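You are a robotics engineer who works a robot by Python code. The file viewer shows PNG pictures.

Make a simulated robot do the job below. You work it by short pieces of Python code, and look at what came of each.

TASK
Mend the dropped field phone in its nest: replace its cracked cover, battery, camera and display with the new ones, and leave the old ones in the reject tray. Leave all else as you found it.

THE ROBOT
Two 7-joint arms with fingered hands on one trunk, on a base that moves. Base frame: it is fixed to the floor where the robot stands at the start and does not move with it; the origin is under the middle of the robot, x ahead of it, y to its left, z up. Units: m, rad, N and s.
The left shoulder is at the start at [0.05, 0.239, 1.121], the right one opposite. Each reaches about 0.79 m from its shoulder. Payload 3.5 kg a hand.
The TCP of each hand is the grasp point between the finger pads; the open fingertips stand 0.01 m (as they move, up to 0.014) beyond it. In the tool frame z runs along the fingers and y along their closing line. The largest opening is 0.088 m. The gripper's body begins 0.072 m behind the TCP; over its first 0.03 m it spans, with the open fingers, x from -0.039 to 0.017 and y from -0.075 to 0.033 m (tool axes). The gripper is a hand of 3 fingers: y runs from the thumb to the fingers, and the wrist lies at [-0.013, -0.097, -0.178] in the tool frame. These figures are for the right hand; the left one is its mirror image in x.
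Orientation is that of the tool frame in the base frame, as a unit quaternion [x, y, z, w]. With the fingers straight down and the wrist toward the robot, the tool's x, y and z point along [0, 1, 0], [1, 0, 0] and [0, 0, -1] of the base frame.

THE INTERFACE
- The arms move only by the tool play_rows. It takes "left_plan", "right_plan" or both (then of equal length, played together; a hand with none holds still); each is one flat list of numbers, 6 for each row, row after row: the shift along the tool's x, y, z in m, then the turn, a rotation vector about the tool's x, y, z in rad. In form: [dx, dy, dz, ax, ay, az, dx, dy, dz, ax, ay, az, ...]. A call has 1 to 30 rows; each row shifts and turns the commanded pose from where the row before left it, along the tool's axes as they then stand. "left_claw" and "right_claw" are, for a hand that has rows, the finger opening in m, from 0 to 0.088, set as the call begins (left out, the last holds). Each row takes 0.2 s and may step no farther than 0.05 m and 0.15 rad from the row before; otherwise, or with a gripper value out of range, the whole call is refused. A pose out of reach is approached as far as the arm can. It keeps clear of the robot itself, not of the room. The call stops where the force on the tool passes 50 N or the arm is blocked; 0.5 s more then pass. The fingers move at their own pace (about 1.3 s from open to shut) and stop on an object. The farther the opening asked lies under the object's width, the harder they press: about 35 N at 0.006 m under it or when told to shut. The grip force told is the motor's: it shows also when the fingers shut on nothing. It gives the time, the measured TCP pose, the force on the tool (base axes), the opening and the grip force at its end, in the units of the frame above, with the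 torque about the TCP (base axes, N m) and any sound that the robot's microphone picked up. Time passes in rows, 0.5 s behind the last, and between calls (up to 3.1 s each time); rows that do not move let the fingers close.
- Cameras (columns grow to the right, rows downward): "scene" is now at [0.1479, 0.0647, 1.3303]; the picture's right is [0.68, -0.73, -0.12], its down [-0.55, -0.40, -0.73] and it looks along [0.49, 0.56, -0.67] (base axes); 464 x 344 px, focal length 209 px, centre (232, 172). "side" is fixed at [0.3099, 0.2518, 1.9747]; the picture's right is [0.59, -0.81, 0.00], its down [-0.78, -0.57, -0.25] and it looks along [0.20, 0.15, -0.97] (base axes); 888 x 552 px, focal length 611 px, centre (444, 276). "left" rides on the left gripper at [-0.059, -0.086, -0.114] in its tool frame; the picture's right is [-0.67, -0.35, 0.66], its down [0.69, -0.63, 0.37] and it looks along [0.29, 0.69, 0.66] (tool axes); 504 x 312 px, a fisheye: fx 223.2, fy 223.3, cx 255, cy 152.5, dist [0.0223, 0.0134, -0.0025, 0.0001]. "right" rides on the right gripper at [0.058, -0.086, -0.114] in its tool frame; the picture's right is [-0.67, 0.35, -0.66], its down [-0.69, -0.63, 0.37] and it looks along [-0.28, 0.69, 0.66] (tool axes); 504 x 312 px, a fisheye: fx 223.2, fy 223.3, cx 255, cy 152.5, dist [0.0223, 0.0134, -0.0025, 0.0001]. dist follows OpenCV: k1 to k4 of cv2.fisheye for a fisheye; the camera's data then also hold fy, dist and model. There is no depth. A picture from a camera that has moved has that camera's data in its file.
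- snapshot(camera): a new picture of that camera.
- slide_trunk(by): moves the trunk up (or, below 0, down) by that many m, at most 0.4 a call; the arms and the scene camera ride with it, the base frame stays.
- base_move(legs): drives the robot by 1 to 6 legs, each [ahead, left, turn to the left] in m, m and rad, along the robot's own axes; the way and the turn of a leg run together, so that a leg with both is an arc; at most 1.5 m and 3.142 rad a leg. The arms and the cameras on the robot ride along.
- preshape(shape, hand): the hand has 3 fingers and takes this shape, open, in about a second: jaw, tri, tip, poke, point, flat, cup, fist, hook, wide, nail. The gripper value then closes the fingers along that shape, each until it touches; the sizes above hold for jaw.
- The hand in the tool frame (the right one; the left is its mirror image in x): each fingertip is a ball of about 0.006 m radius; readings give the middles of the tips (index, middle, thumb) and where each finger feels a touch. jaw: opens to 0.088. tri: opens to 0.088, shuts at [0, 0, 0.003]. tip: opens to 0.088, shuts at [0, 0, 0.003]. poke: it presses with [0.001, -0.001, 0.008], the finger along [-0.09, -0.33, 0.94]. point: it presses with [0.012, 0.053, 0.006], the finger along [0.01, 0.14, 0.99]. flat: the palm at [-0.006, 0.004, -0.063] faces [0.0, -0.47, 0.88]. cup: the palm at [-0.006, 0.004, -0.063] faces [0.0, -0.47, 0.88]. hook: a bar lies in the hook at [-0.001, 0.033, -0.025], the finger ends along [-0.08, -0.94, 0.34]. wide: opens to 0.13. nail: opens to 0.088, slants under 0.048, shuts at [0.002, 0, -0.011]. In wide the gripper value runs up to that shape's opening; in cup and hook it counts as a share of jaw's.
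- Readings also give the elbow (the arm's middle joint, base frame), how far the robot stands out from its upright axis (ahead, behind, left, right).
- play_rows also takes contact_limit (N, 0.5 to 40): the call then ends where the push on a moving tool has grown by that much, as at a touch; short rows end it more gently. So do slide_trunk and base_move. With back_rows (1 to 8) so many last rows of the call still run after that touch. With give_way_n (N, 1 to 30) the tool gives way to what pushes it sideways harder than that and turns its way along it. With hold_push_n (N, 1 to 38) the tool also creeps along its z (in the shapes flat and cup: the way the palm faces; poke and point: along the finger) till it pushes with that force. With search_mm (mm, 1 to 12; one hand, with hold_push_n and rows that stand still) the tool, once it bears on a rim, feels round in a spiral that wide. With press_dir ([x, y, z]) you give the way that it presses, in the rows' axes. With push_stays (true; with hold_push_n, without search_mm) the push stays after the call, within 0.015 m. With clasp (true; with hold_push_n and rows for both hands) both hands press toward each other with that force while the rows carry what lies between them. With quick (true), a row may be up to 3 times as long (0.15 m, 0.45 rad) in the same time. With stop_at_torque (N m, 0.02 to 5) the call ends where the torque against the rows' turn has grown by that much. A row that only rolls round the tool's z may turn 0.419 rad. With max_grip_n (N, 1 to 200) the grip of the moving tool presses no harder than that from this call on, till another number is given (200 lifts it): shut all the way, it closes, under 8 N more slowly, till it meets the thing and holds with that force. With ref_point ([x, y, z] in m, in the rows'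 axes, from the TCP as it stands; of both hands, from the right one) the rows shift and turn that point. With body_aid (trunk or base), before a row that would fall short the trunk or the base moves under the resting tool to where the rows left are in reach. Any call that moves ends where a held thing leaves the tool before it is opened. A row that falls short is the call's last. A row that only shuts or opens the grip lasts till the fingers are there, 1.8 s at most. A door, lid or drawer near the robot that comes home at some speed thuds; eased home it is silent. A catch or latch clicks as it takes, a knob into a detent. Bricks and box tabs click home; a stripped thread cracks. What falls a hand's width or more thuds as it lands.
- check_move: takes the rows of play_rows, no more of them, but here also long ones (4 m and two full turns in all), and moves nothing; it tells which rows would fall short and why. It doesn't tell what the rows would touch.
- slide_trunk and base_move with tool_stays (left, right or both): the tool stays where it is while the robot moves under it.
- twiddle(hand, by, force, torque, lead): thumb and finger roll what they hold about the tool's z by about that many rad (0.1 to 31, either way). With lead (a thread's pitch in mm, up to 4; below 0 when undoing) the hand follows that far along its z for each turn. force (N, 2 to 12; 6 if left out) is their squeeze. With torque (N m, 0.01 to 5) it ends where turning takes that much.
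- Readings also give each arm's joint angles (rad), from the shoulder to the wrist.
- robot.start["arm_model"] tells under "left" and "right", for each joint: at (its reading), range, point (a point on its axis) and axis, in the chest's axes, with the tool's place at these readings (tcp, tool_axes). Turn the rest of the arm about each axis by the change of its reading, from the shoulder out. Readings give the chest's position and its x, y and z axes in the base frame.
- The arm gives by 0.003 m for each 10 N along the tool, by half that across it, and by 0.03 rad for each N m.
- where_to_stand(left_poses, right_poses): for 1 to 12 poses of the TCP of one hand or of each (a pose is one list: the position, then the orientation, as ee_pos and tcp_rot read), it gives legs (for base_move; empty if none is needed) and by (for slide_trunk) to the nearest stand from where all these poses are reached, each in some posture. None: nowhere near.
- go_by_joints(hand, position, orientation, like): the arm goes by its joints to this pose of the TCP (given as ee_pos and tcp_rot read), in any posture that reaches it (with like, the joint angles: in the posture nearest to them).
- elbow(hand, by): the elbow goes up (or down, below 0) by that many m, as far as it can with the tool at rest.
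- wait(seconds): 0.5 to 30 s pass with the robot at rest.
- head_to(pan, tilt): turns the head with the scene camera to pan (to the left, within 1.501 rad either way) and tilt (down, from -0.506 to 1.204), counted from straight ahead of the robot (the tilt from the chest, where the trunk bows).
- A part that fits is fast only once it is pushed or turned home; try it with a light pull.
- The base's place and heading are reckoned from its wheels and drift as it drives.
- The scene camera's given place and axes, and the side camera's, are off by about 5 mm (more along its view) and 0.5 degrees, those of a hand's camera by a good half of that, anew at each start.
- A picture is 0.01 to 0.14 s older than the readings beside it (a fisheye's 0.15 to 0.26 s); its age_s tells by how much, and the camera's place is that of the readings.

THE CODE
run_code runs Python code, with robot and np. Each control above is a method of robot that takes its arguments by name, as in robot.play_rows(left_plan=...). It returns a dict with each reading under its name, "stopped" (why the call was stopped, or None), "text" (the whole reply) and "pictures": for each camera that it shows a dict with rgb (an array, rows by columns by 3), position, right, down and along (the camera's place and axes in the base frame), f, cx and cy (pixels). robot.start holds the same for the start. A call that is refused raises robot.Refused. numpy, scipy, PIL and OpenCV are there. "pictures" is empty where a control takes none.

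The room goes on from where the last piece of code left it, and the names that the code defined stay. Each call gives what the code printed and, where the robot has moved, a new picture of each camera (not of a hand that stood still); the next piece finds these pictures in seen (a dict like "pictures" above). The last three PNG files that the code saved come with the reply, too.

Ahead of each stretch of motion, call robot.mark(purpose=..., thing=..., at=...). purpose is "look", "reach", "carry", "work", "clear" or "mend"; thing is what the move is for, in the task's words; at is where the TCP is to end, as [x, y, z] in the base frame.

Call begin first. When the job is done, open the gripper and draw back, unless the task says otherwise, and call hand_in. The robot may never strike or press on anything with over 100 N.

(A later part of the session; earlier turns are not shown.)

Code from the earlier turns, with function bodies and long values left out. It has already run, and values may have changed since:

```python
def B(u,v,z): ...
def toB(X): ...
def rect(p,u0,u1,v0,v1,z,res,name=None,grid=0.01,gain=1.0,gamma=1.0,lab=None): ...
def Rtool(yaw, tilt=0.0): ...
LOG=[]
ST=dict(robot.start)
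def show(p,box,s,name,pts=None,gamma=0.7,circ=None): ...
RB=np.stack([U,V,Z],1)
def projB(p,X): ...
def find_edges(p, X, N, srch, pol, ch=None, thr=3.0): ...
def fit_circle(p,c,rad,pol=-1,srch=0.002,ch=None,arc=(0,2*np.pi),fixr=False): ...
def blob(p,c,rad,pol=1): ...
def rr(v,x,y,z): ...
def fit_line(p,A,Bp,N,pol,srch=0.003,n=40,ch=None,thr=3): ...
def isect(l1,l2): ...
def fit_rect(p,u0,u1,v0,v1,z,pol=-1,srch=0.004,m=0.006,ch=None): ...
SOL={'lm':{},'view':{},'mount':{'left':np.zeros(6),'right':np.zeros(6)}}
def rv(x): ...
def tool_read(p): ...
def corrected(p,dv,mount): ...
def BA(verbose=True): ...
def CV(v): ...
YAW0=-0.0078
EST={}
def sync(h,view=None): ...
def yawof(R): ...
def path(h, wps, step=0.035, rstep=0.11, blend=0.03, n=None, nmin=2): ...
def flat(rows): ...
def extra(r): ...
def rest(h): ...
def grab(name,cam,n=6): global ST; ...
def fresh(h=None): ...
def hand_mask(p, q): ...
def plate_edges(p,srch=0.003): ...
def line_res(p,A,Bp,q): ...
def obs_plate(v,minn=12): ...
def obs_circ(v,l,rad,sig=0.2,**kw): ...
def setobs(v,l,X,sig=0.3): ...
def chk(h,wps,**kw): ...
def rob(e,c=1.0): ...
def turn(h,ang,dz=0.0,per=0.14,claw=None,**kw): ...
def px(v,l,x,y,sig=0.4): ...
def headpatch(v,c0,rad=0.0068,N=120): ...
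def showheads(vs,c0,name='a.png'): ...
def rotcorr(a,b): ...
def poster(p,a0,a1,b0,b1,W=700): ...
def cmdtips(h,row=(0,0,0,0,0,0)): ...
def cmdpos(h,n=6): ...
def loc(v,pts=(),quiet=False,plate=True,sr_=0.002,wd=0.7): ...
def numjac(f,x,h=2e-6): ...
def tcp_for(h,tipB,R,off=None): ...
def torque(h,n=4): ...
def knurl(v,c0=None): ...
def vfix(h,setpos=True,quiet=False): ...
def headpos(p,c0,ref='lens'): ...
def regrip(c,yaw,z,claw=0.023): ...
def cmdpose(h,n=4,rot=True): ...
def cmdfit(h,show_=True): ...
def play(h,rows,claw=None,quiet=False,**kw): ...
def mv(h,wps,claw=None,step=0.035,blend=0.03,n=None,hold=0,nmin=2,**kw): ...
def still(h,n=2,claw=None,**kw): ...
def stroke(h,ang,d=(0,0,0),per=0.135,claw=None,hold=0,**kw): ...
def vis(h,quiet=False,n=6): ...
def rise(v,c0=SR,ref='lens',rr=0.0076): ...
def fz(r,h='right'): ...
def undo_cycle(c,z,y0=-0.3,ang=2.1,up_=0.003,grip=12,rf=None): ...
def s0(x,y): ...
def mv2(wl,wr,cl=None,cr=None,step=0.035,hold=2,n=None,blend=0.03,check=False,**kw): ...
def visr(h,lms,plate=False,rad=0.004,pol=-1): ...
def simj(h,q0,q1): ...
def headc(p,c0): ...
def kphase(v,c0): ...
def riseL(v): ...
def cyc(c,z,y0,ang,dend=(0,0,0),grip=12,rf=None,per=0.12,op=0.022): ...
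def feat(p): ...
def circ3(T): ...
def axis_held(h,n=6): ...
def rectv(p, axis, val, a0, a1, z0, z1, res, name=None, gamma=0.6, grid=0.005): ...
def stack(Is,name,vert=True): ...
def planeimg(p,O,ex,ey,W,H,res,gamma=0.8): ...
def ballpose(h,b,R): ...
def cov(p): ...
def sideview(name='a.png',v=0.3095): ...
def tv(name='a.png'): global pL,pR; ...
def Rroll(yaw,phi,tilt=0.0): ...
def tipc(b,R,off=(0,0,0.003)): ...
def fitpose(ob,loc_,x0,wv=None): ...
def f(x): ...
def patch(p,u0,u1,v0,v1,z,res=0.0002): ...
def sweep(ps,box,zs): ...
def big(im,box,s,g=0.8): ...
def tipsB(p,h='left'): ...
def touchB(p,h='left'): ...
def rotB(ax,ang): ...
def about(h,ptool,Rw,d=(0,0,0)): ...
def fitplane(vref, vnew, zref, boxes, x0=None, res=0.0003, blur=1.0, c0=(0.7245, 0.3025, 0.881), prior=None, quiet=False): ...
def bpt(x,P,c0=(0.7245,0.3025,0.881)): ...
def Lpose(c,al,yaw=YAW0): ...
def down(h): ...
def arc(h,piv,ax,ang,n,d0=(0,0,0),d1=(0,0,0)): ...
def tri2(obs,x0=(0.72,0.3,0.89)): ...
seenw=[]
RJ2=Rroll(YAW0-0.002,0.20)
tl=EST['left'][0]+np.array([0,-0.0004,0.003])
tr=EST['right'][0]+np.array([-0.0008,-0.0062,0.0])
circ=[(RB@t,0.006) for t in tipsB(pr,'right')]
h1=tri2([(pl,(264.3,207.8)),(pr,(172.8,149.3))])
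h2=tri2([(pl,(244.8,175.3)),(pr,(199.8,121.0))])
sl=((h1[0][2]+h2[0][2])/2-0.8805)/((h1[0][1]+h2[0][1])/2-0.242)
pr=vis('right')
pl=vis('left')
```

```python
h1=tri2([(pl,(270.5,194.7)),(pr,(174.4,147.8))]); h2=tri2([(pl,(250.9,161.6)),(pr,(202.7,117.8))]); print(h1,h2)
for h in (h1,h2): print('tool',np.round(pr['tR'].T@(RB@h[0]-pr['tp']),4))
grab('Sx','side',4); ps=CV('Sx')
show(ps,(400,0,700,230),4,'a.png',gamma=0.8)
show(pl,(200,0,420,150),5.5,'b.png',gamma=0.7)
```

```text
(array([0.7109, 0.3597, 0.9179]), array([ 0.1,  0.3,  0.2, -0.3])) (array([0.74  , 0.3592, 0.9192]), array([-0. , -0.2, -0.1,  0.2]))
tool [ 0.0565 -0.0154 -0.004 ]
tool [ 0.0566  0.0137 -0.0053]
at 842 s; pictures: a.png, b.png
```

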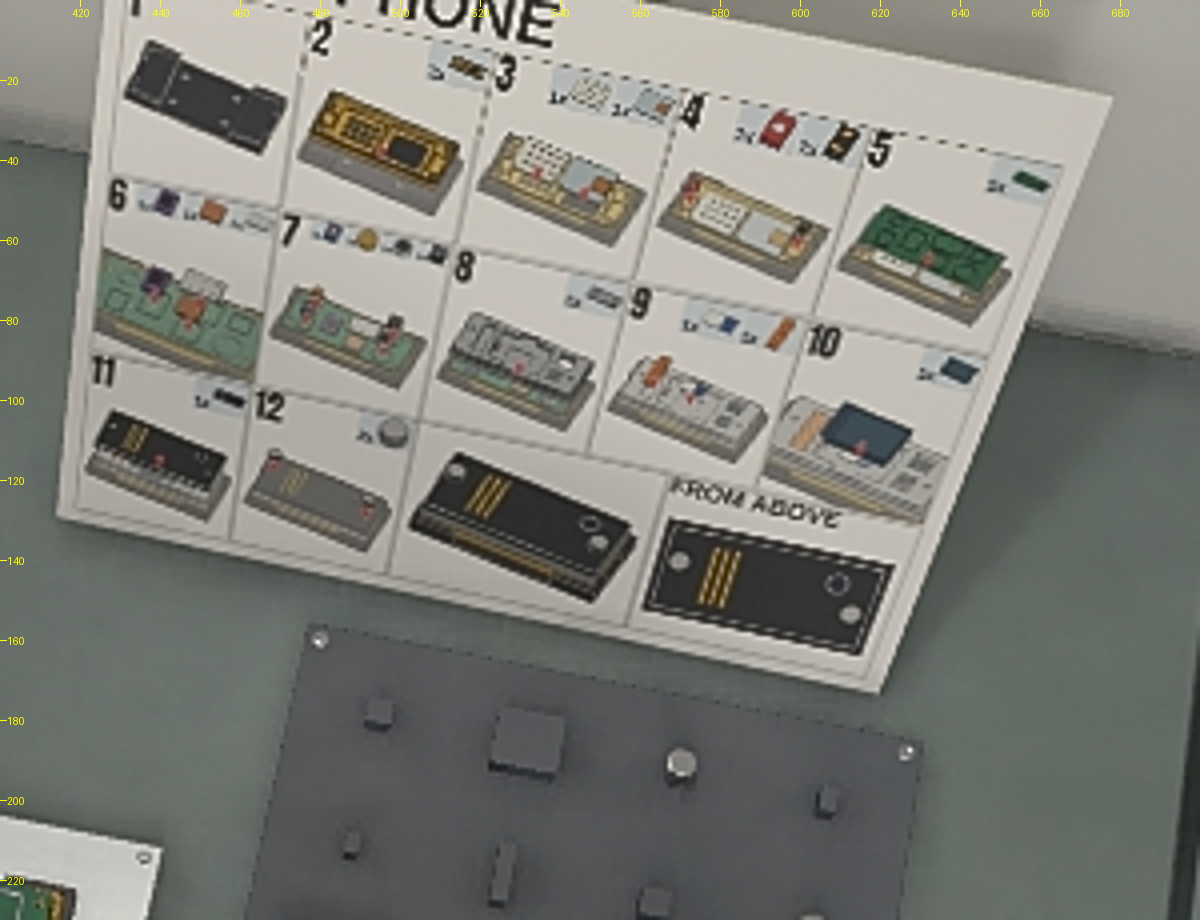

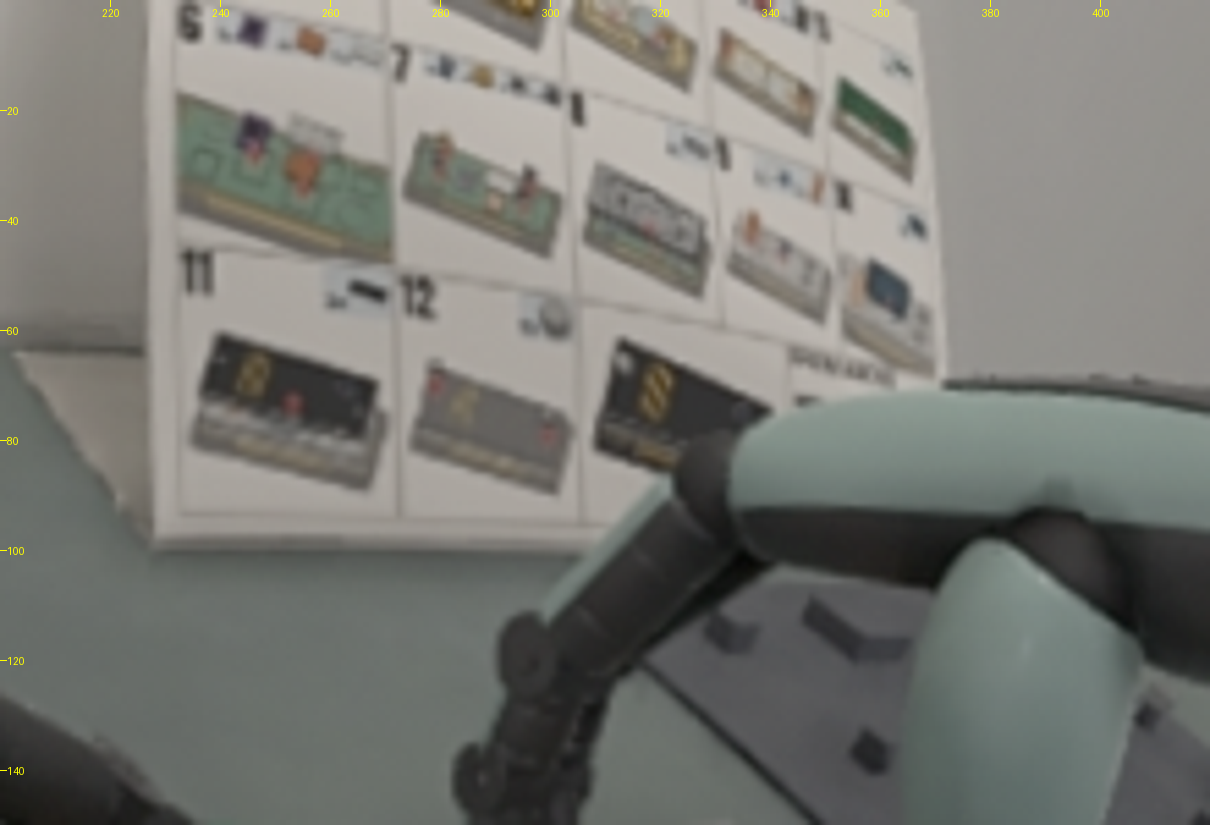

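```python
RP=Rroll(YAW0,-0.085)
wps=[((0.7255,0.303,0.925),Rroll(YAW0,0.12)),((0.80,0.20,0.935),Rroll(YAW0,-0.03)),((0.882,0.055,0.915),RP),((0.8825,0.042,0.882),RP)]
chk('right',wps,step=0.022)
robot.mark(purpose='carry',thing='main board',at=list(map(float,B(0.8825,0.042,0.869))))
mv('right',wps,step=0.022,blend=0.04,hold=3)
grab('Rk1','right'); p=CV('Rk1') if 'Rk1' in SOL['view'] else None
SOL['view']['Rk1']=np.zeros(6); p=CV('Rk1')
grab('Sx','side',4); ps=CV('Sx'); pl=vis('left')
show(p,(100,60,400,312),4,'a.png',gamma=0.6)
show(pl,(200,110,400,280),6,'b.png',gamma=0.6)
rect(ps,0.68,0.77,0.22,0.385,0.876,0.00015,'c.png',gamma=0.7)
```

```text
every row is in reach
right fingertips at the last pose, as now bent (base frame): [[0.813, 0.416, 0.879], [0.82, 0.404, 0.88], [0.759, 0.387, 0.879]]
t=846.6 r B=[0.8824 0.0418 0.8821] w=0.0497 gf=3.9 F=[ 0.7 -0.7 -0.2] T=[-0.02  0.03  0.  ] meanF=[ 0.1 -0.2 -0.4]
    right_touch: [[0.0053, 0.0268, -0.0012], [-0.0097, 0.0273, -0.0003], [0.0008, -0.0274, 0.0007]] tips [[0.0052, 0.03, 0.0026], [-0.0089, 0.0315, 0.0027], [0.0003, -0.0316, 0.0035]]
Lv194 n [39, 25, 47, 14] res [-0.01, -0.0, 0.0, 0.02] dv [ 0.87 -0.4   0.49] [ 0.  -0.7  0.5] TCP [0.7262 0.353  0.8972] yaw -0.0990 z [-0.0838 -0.8373 -0.5402]
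   err vs cmd [ 1.8 -2.1  0.2]
at 847 s; pictures: scene, right, side, a.png, b.png, c.png
```

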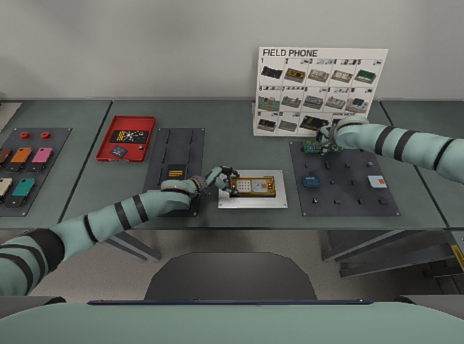

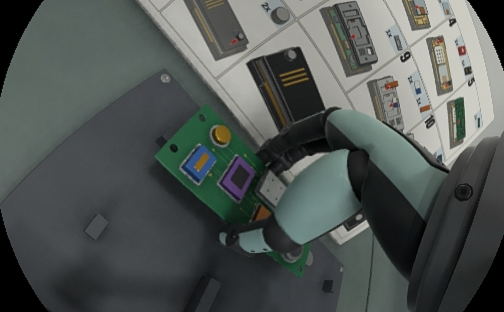

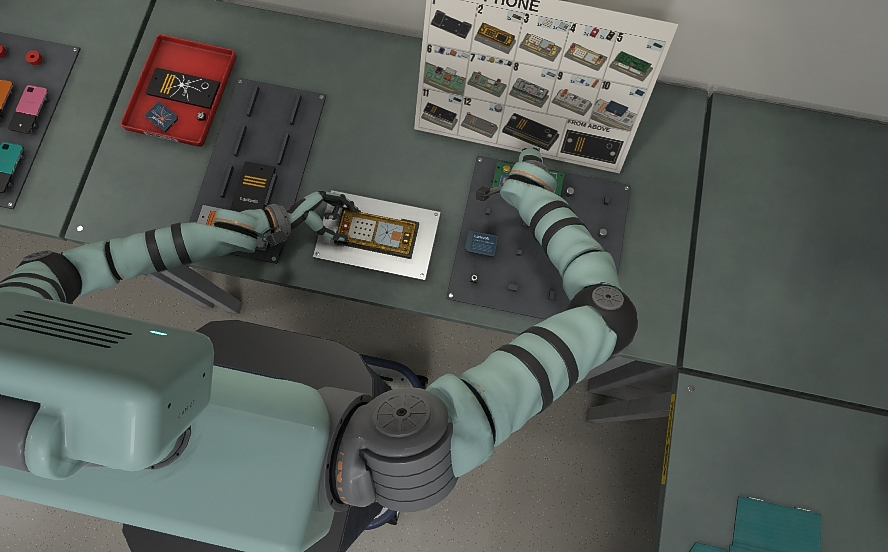

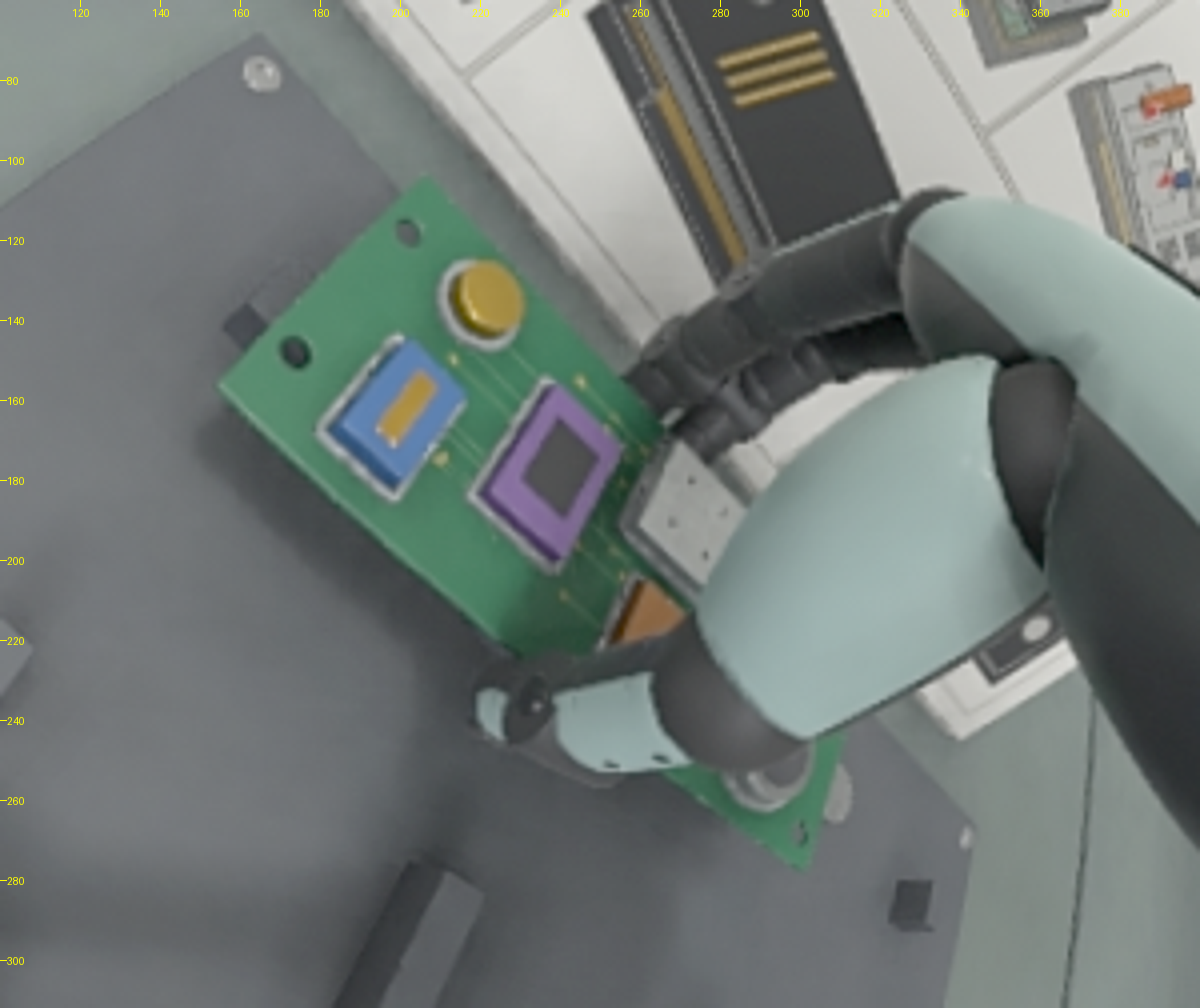

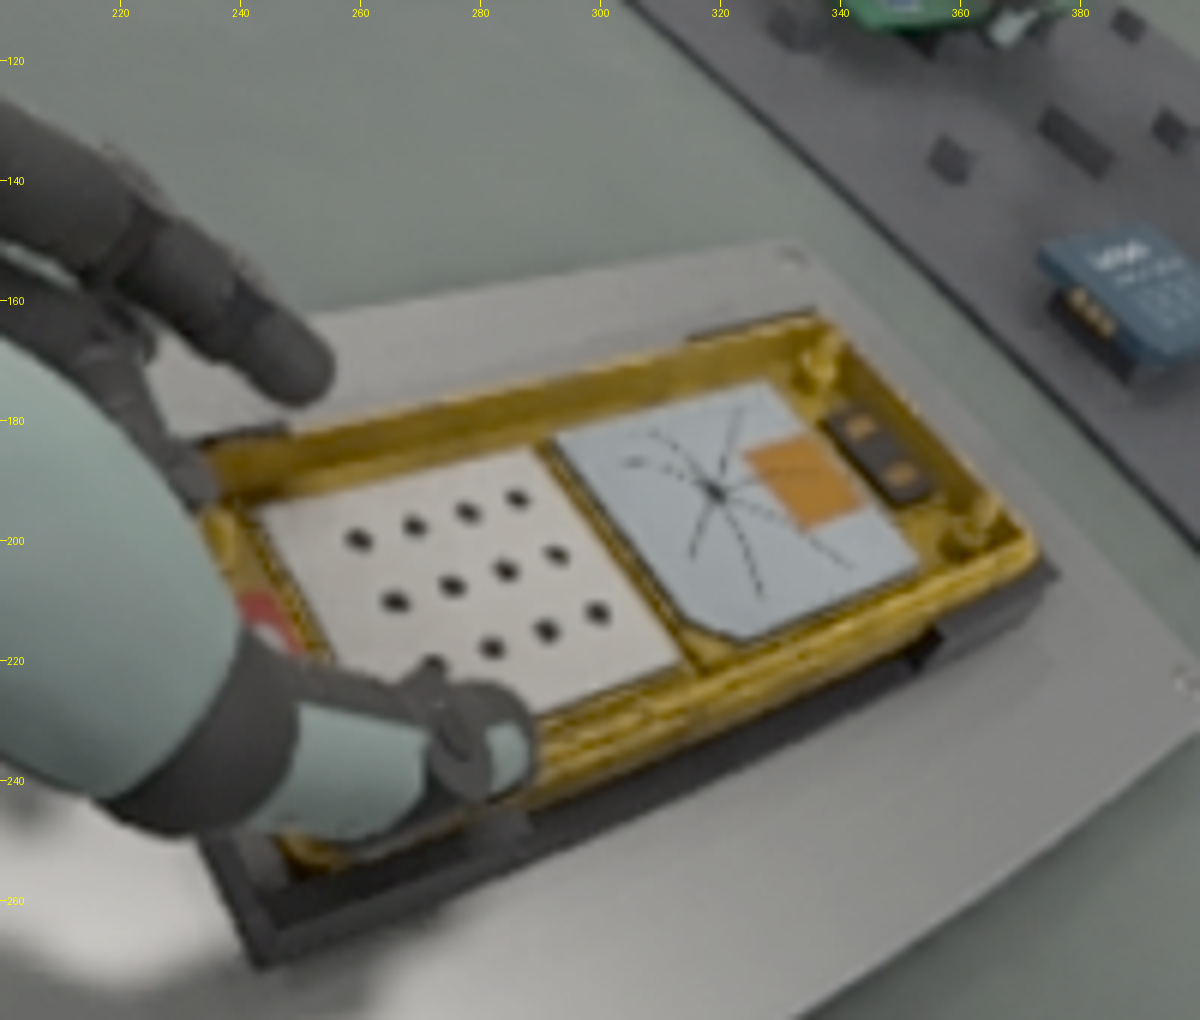

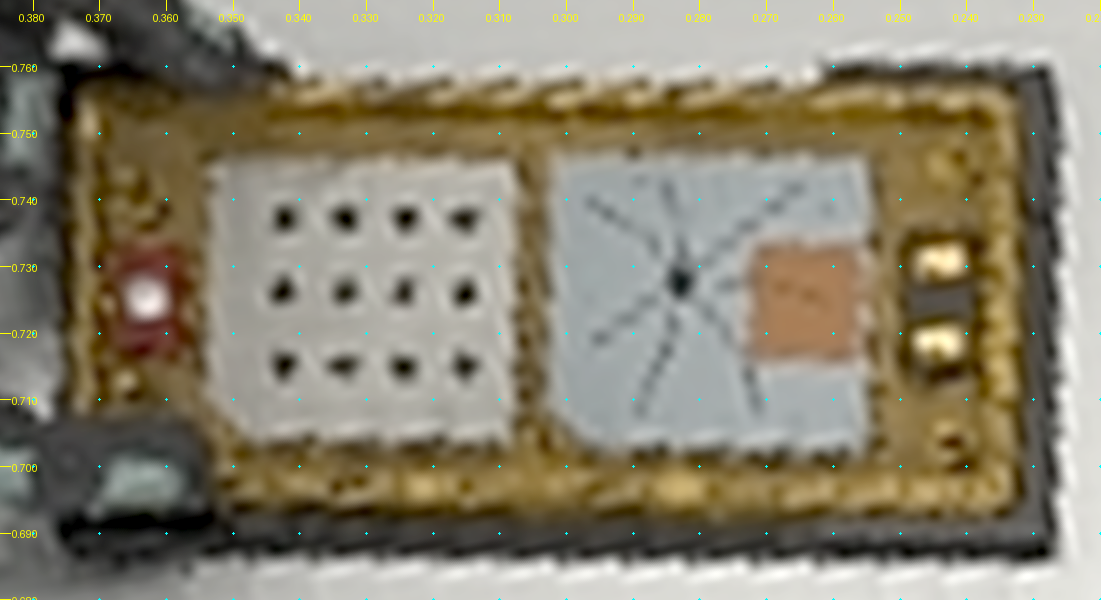

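```python
robot.mark(purpose='carry',thing='main board',at=list(map(float,B(0.8825,0.042,0.868))))
mv('right',((0.8825,0.042,0.8665),RP),n=8,hold=2,contact_limit=1.5)
grab('Rk2','right'); SOL['view']['Rk2']=np.zeros(6); p=CV('Rk2')
pl=vis('left')
show(p,(100,60,400,312),4,'a.png',gamma=0.6)
show(pl,(310,85,400,140),12,'b.png',gamma=0.6)
```

```text
t=848.8 r B=[0.882  0.0418 0.8652] w=0.0487 gf=4.0 F=[ 0.4 -0.3  0.2] T=[-0.01 -0.01  0.02] meanF=[ 0.1 -0.2  0.4]
    right_touch: [[0.0049, 0.0266, -0.0017], [-0.0099, 0.0273, -0.0013], [-0.0002, -0.027, -0.0002]] tips [[0.0052, 0.03, 0.0026], [-0.0089, 0.0315, 0.0027], [0.0003, -0.0316, 0.0035]]
Lv195 n [39, 25, 44, 14] res [-0.01, -0.03, -0.01, 0.04] dv [ 0.94 -0.51  0.52] [-0.  -0.5  0.5] TCP [0.7262 0.353  0.8972] yaw -0.0988 z [-0.0838 -0.8374 -0.5401]
   err vs cmd [ 1.8 -2.2  0.3]
at 849 s; pictures: scene, right, side, a.png, b.png
```

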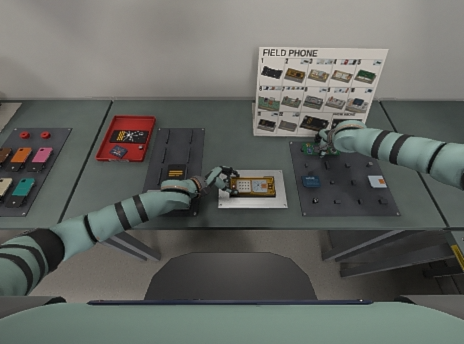

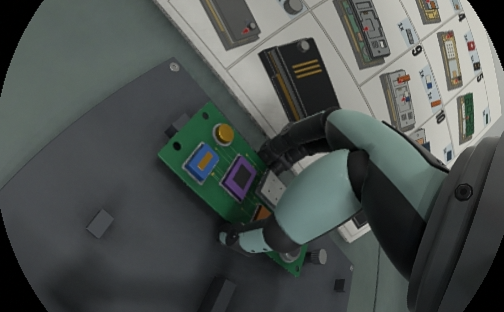

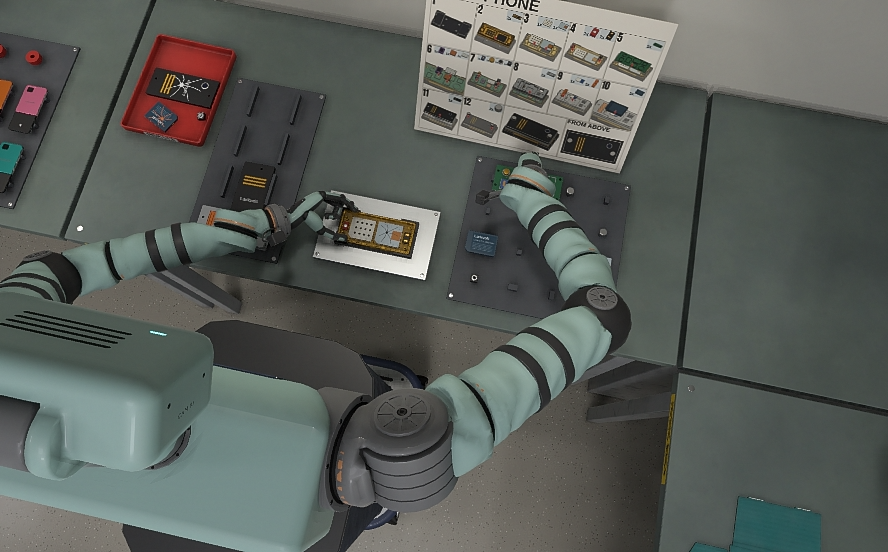

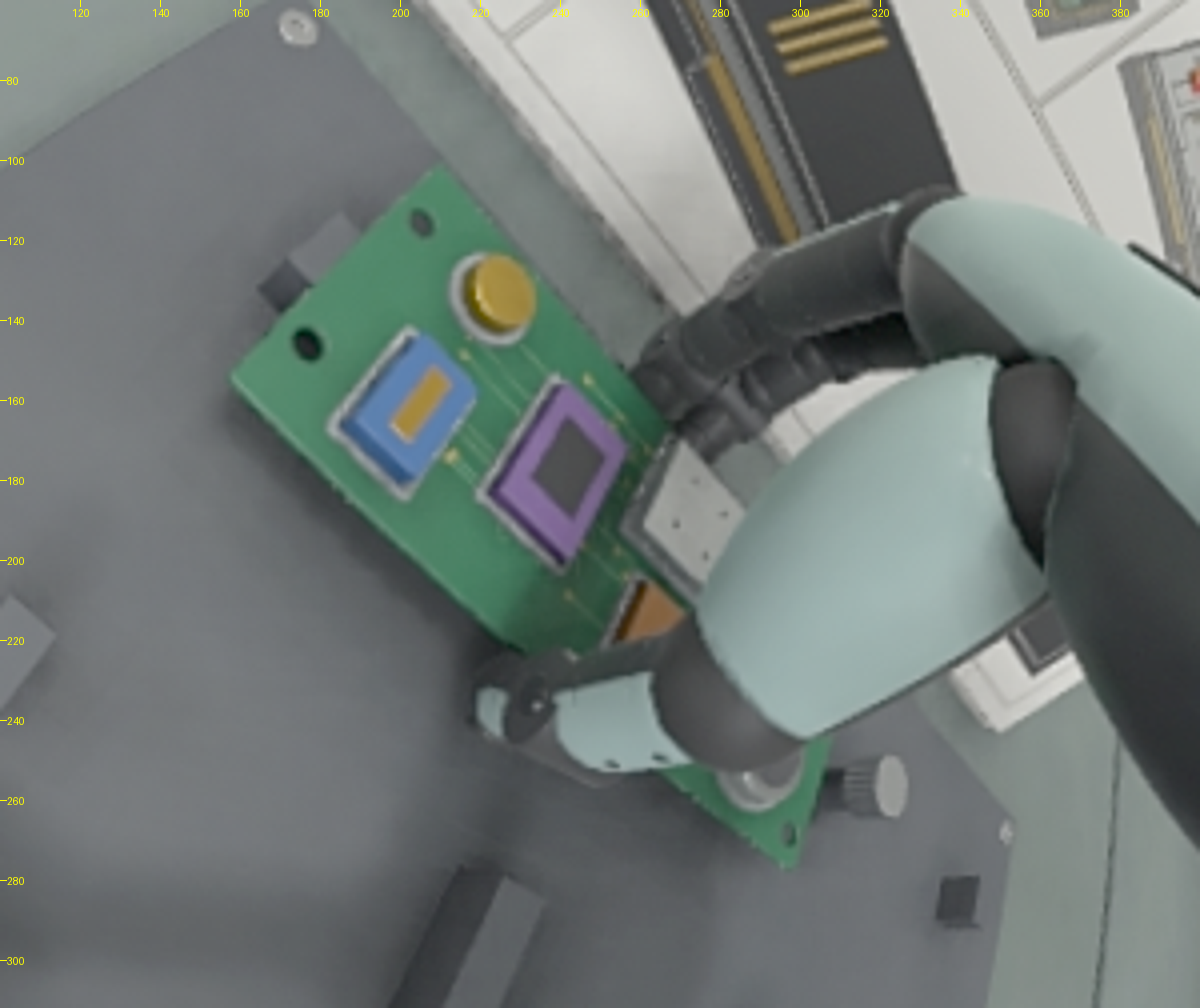

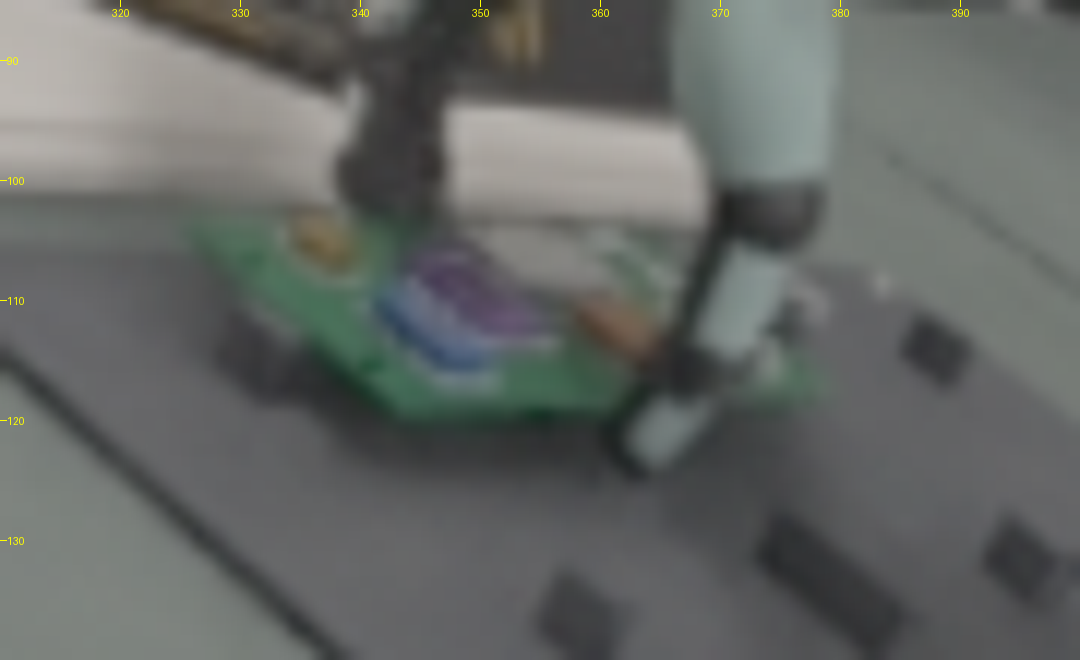

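```python
for r in LOG:
    for h in ('left','right'):
        if r.get(h+'_shape')=='nail' and h+'_fingertips' in r:
            key=('n',h,round(r[h+'_grip_width'],3))
            if key not in seenw and r[h+'_grip_width']>0.036:
                seenw.append(key); print(h,round(r['time_s']),round(r[h+'_grip_width'],4),round(r[h+'_gripper_force'],1),np.round(np.array(r[h+'_fingertips'])*1e3,1).tolist())
BOARD_PARK=(EST['right'][0].copy(),EST['right'][1].copy(),toB(ST['right_ee_pos']))
cmdfit('left'); cmdfit('right')
RD=Rtool(YAW0-np.pi/2)
wl=[((0.7245,0.352,0.925),Rroll(-0.3,-0.8)),((0.7245,0.31,0.935),Rroll(-1.2,-0.2)),((0.7245,0.279,0.915),RD)]
wr=[((0.8825,0.042,0.8667),RP),((0.8825,0.042,0.915),RP)]
mv2(wl,wr,check=True,step=0.03)
```

```text
left 548 0.0775 0.1 [[-0.7, 49.2, 2.3], [8.4, -3.2, -39.8], [-0.5, -49.8, 0.9]]
left 551 0.045 0.1 [[-0.3, 27.3, -10.2], [6.5, -2.5, -41.1], [0.1, -27.8, -10.1]]
left 553 0.0421 0.0 [[-0.8, 26.5, -11.0], [7.1, -2.7, -38.7], [0.4, -26.6, -10.8]]
left 555 0.0405 0.0 [[-0.7, 26.1, -10.9], [7.1, -2.7, -38.7], [-0.4, -27.1, -11.2]]
left 557 0.0371 5.4 [[-0.7, 24.0, -10.8], [6.9, -3.6, -44.6], [-1.5, -25.1, -11.9]]
left 683 0.0824 0.1 [[-0.1, 45.9, 2.9], [6.7, -2.8, -40.1], [0.0, -48.8, 1.9]]
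right 772 0.0781 0.0 [[-0.5, 47.6, 1.6], [-7.5, -3.0, -39.6], [1.5, -46.4, 1.4]]
right 775 0.0541 0.0 [[-0.3, 31.9, -7.3], [-7.5, -3.0, -39.6], [-0.1, -33.1, -8.7]]
right 781 0.0493 0.1 [[0.1, 29.6, -10.1], [-7.9, -3.4, -39.2], [0.3, -30.3, -9.4]]
right 783 0.0496 0.0 [[0.7, 30.1, -9.2], [-7.9, -3.4, -39.2], [-0.1, -30.5, -10.1]]
right 784 0.0428 7.5 [[1.4, 27.6, -11.1], [-6.7, -3.3, -45.9], [0.3, -29.0, -10.4]]
right 792 0.0369 0.0 [[0.4, 22.4, -10.9], [-6.4, -3.8, -39.8], [1.1, -25.7, -11.2]]
 cmd left [0.7247 0.3551 0.897 ] yaw -0.1002 z [-0.0841 -0.8372 -0.5405] rms 0.25
 cmd right [0.8825 0.0419 0.8666] yaw -0.0077 z [-0.0003 -0.085  -0.9964] rms 0.29
every row is in reach
left fingertips at the last pose, as now bent (base frame): [[0.558, 0.526, 0.912], [0.552, 0.557, 0.955], [0.534, 0.579, 0.912]]
right fingertips at the last pose, as now bent (base frame): [[0.813, 0.417, 0.911], [0.82, 0.405, 0.913], [0.759, 0.388, 0.912]]
at 849 s; pictures: scene, side
```

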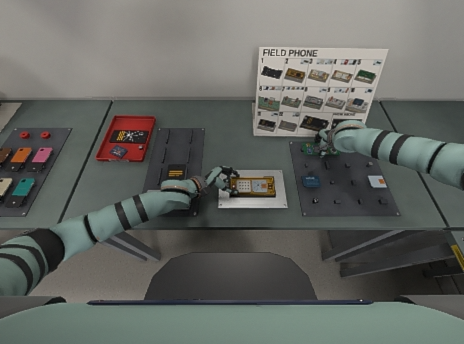

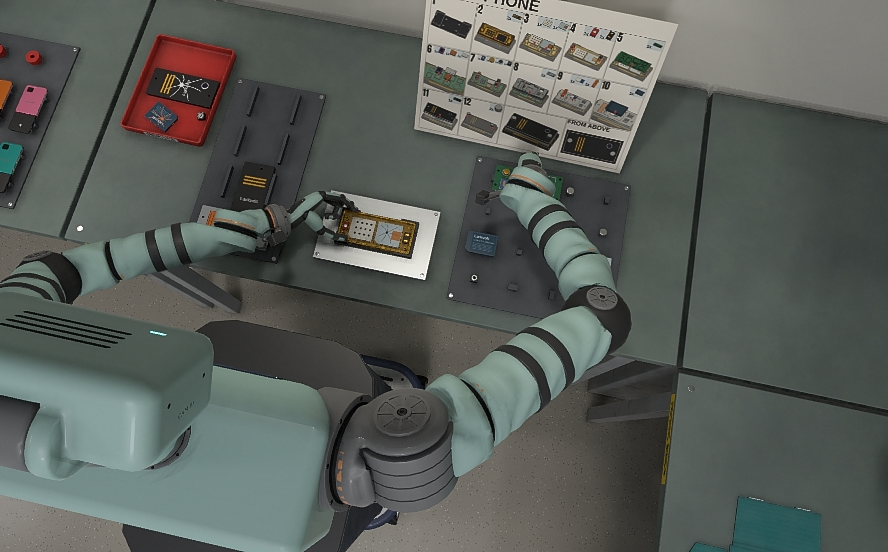

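```python
robot.mark(purpose='clear',thing='main board',at=list(map(float,B(0.8825,0.042,0.915))))
still('right',3,claw=0.066); cmdfit('right',False)
robot.mark(purpose='reach',thing='old display',at=list(map(float,B(0.7245,0.279,0.915))))
mv2(wl,[((0.8825,0.042,0.915),RP)],step=0.03,hold=3)
pl2=vis('left'); grab('Rk3','right'); SOL['view']['Rk3']=np.zeros(6); p=CV('Rk3')
show(pl2,(120,60,400,312),4.4,'a.png',gamma=0.6)
show(p,(100,60,400,312),4,'b.png',gamma=0.6)
```

```text
t=850.4 r B=[0.882  0.0418 0.8651] w=0.0670 gf=0.1 F=[ 0.   0.3 -0.7] T=[0.02 0.   0.  ] meanF=[-0.  -0.   0.3]
t=855.5 stop=None
 left B=[0.7253 0.2777 0.9151] w=0.0458 gf=0.0 F=[-0.2  0.3  0.3] T=[-0.01  0.01  0.02]
 right B=[0.8832 0.0412 0.9151] w=0.0670 gf=0.1 F=[-0.1 -0.1  0.6] T=[-0.03  0.01 -0.04]
Lv196 n [49, 7, 27, 0] res [-0.01, 0.05, -0.02] dv [ 0.24 -1.39  0.66] [-1.4  0.7  0.3] TCP [0.7254 0.2765 0.9161] yaw -1.5798 z [-0.0009 -0.0024 -1.    ]
   err vs cmd [ 0.9 -2.5  1.1]
at 856 s; pictures: scene, right, left, side, a.png, b.png
```

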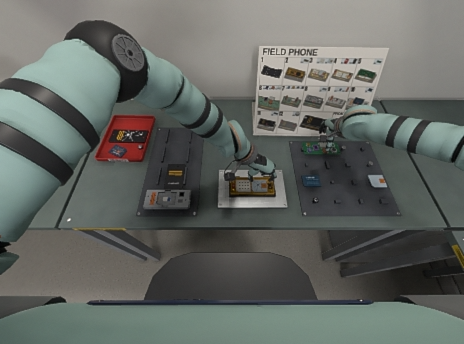

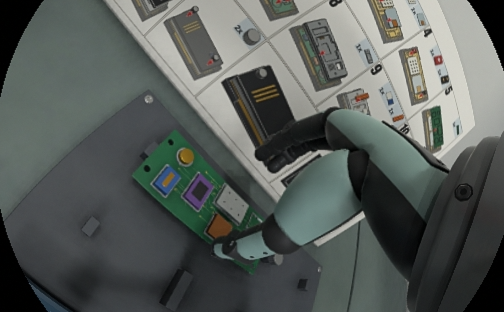

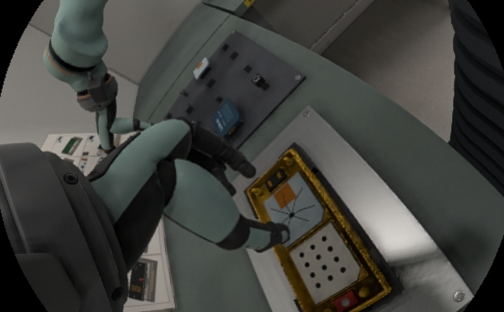

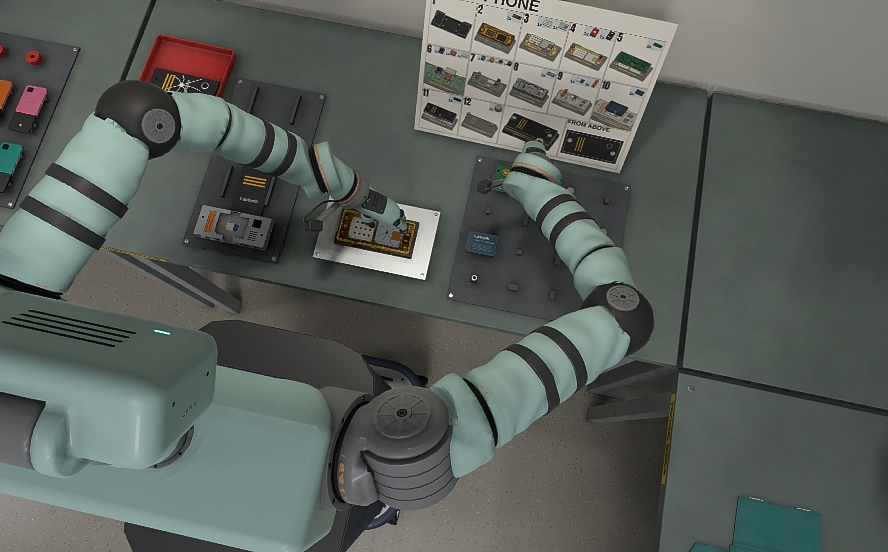

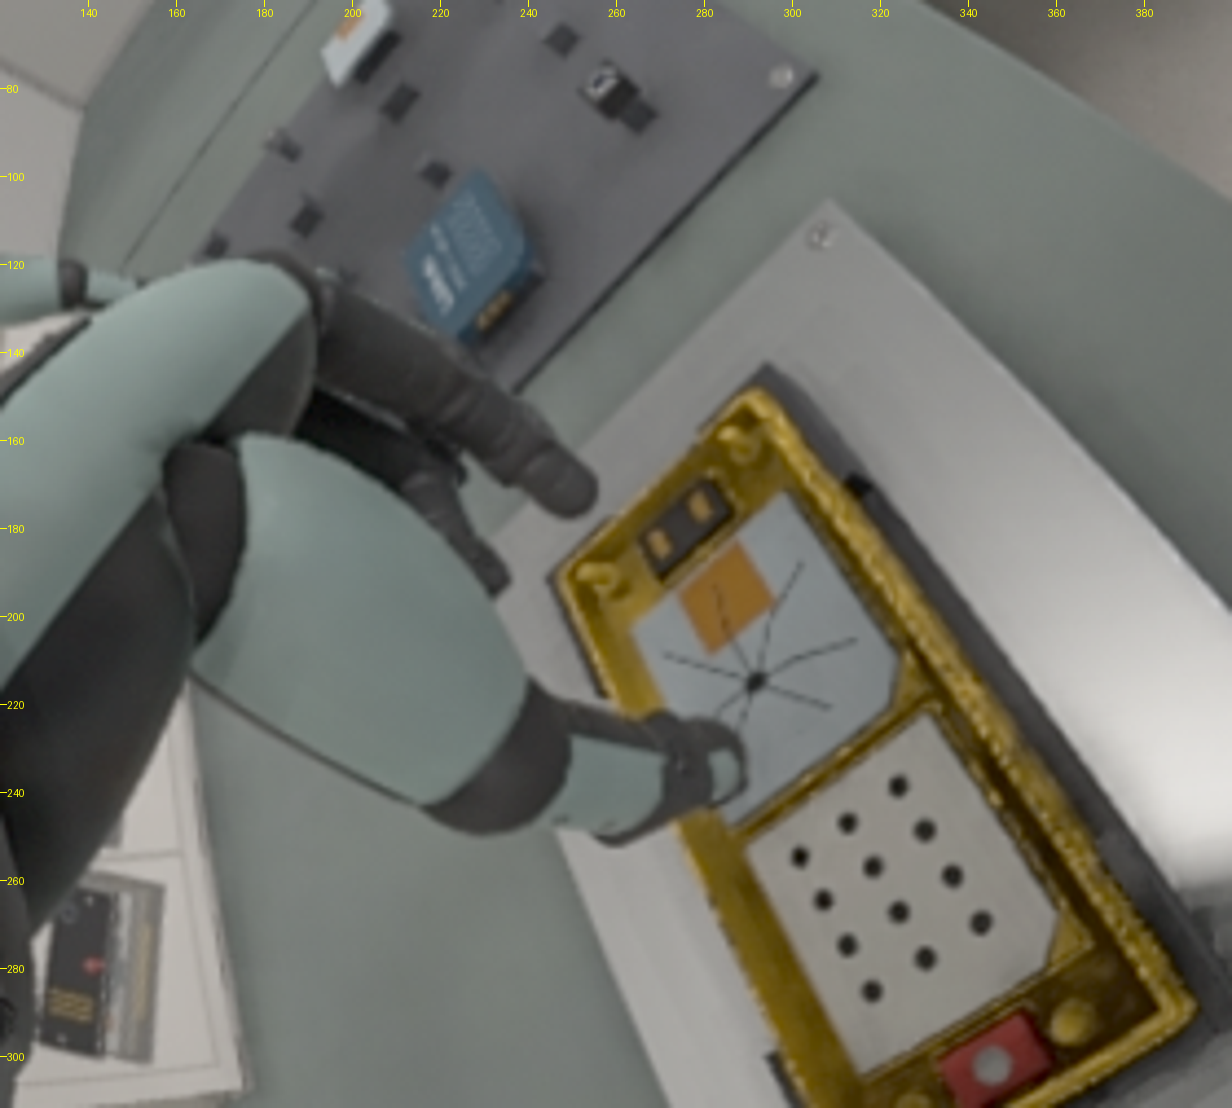

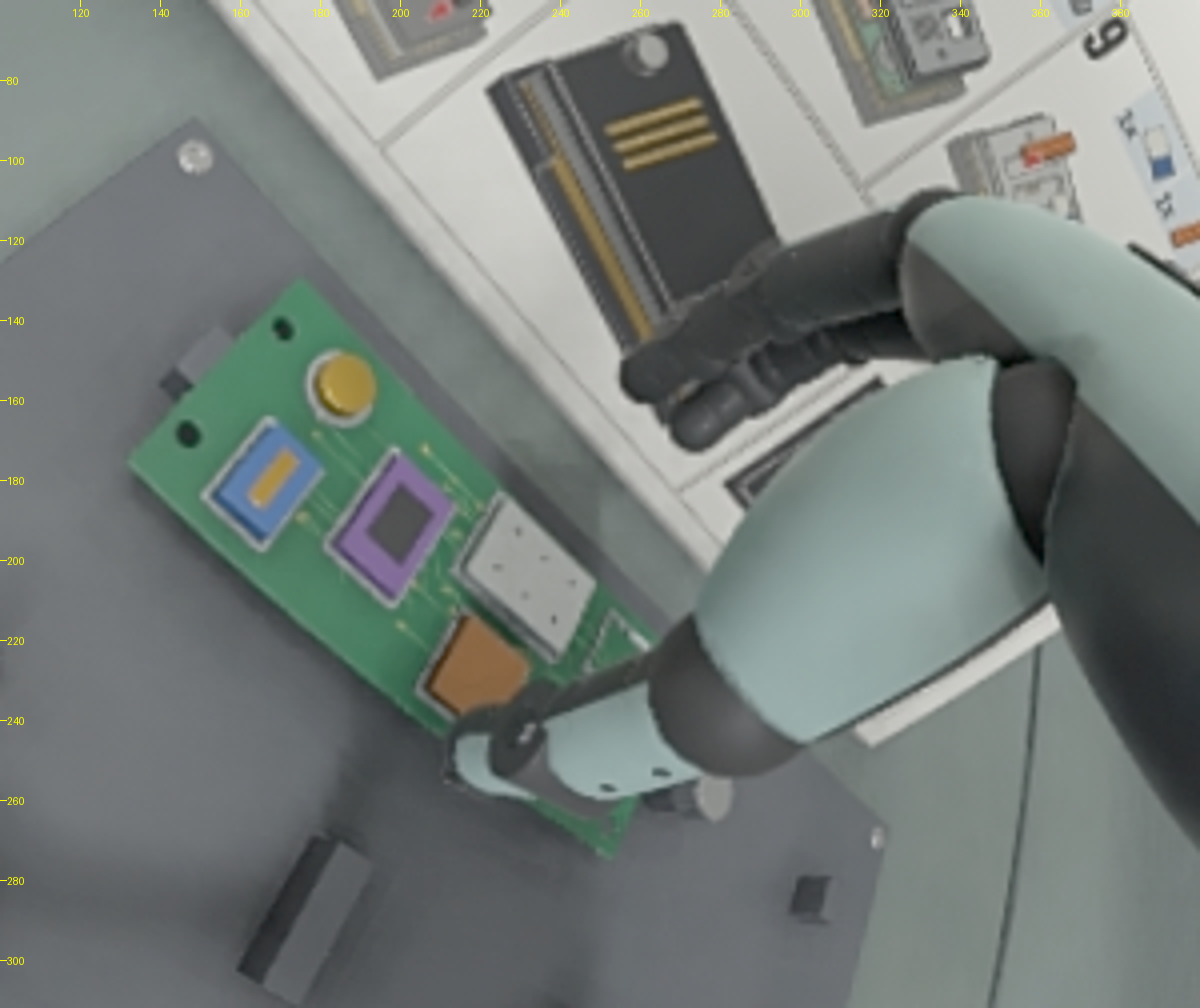

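```python
pa=CV('Lv195'); pb=CV('Lv196')
show(pa,(280,155,380,230),12,'a.png',gamma=0.6)
show(pb,(240,145,340,260),10,'b.png',gamma=0.6)
zs=np.arange(0.868,0.884,0.0002)
print('crack',sweep([pa,pb],(0.712,0.738,0.272,0.292),zs))
print('orange',sweep([pa,pb],(0.712,0.738,0.258,0.276),zs))
print('ear',sweep([pa,pb],(0.714,0.734,0.240,0.248),zs))
print('keys',sweep([pa,pb],(0.712,0.742,0.311,0.338),zs))
```

```text
crack (0.8782, 0.81)
orange (0.878, 0.98)
ear (0.878, 0.96)
keys (0.8784, 0.92)
at 856 s; pictures: a.png, b.png
```

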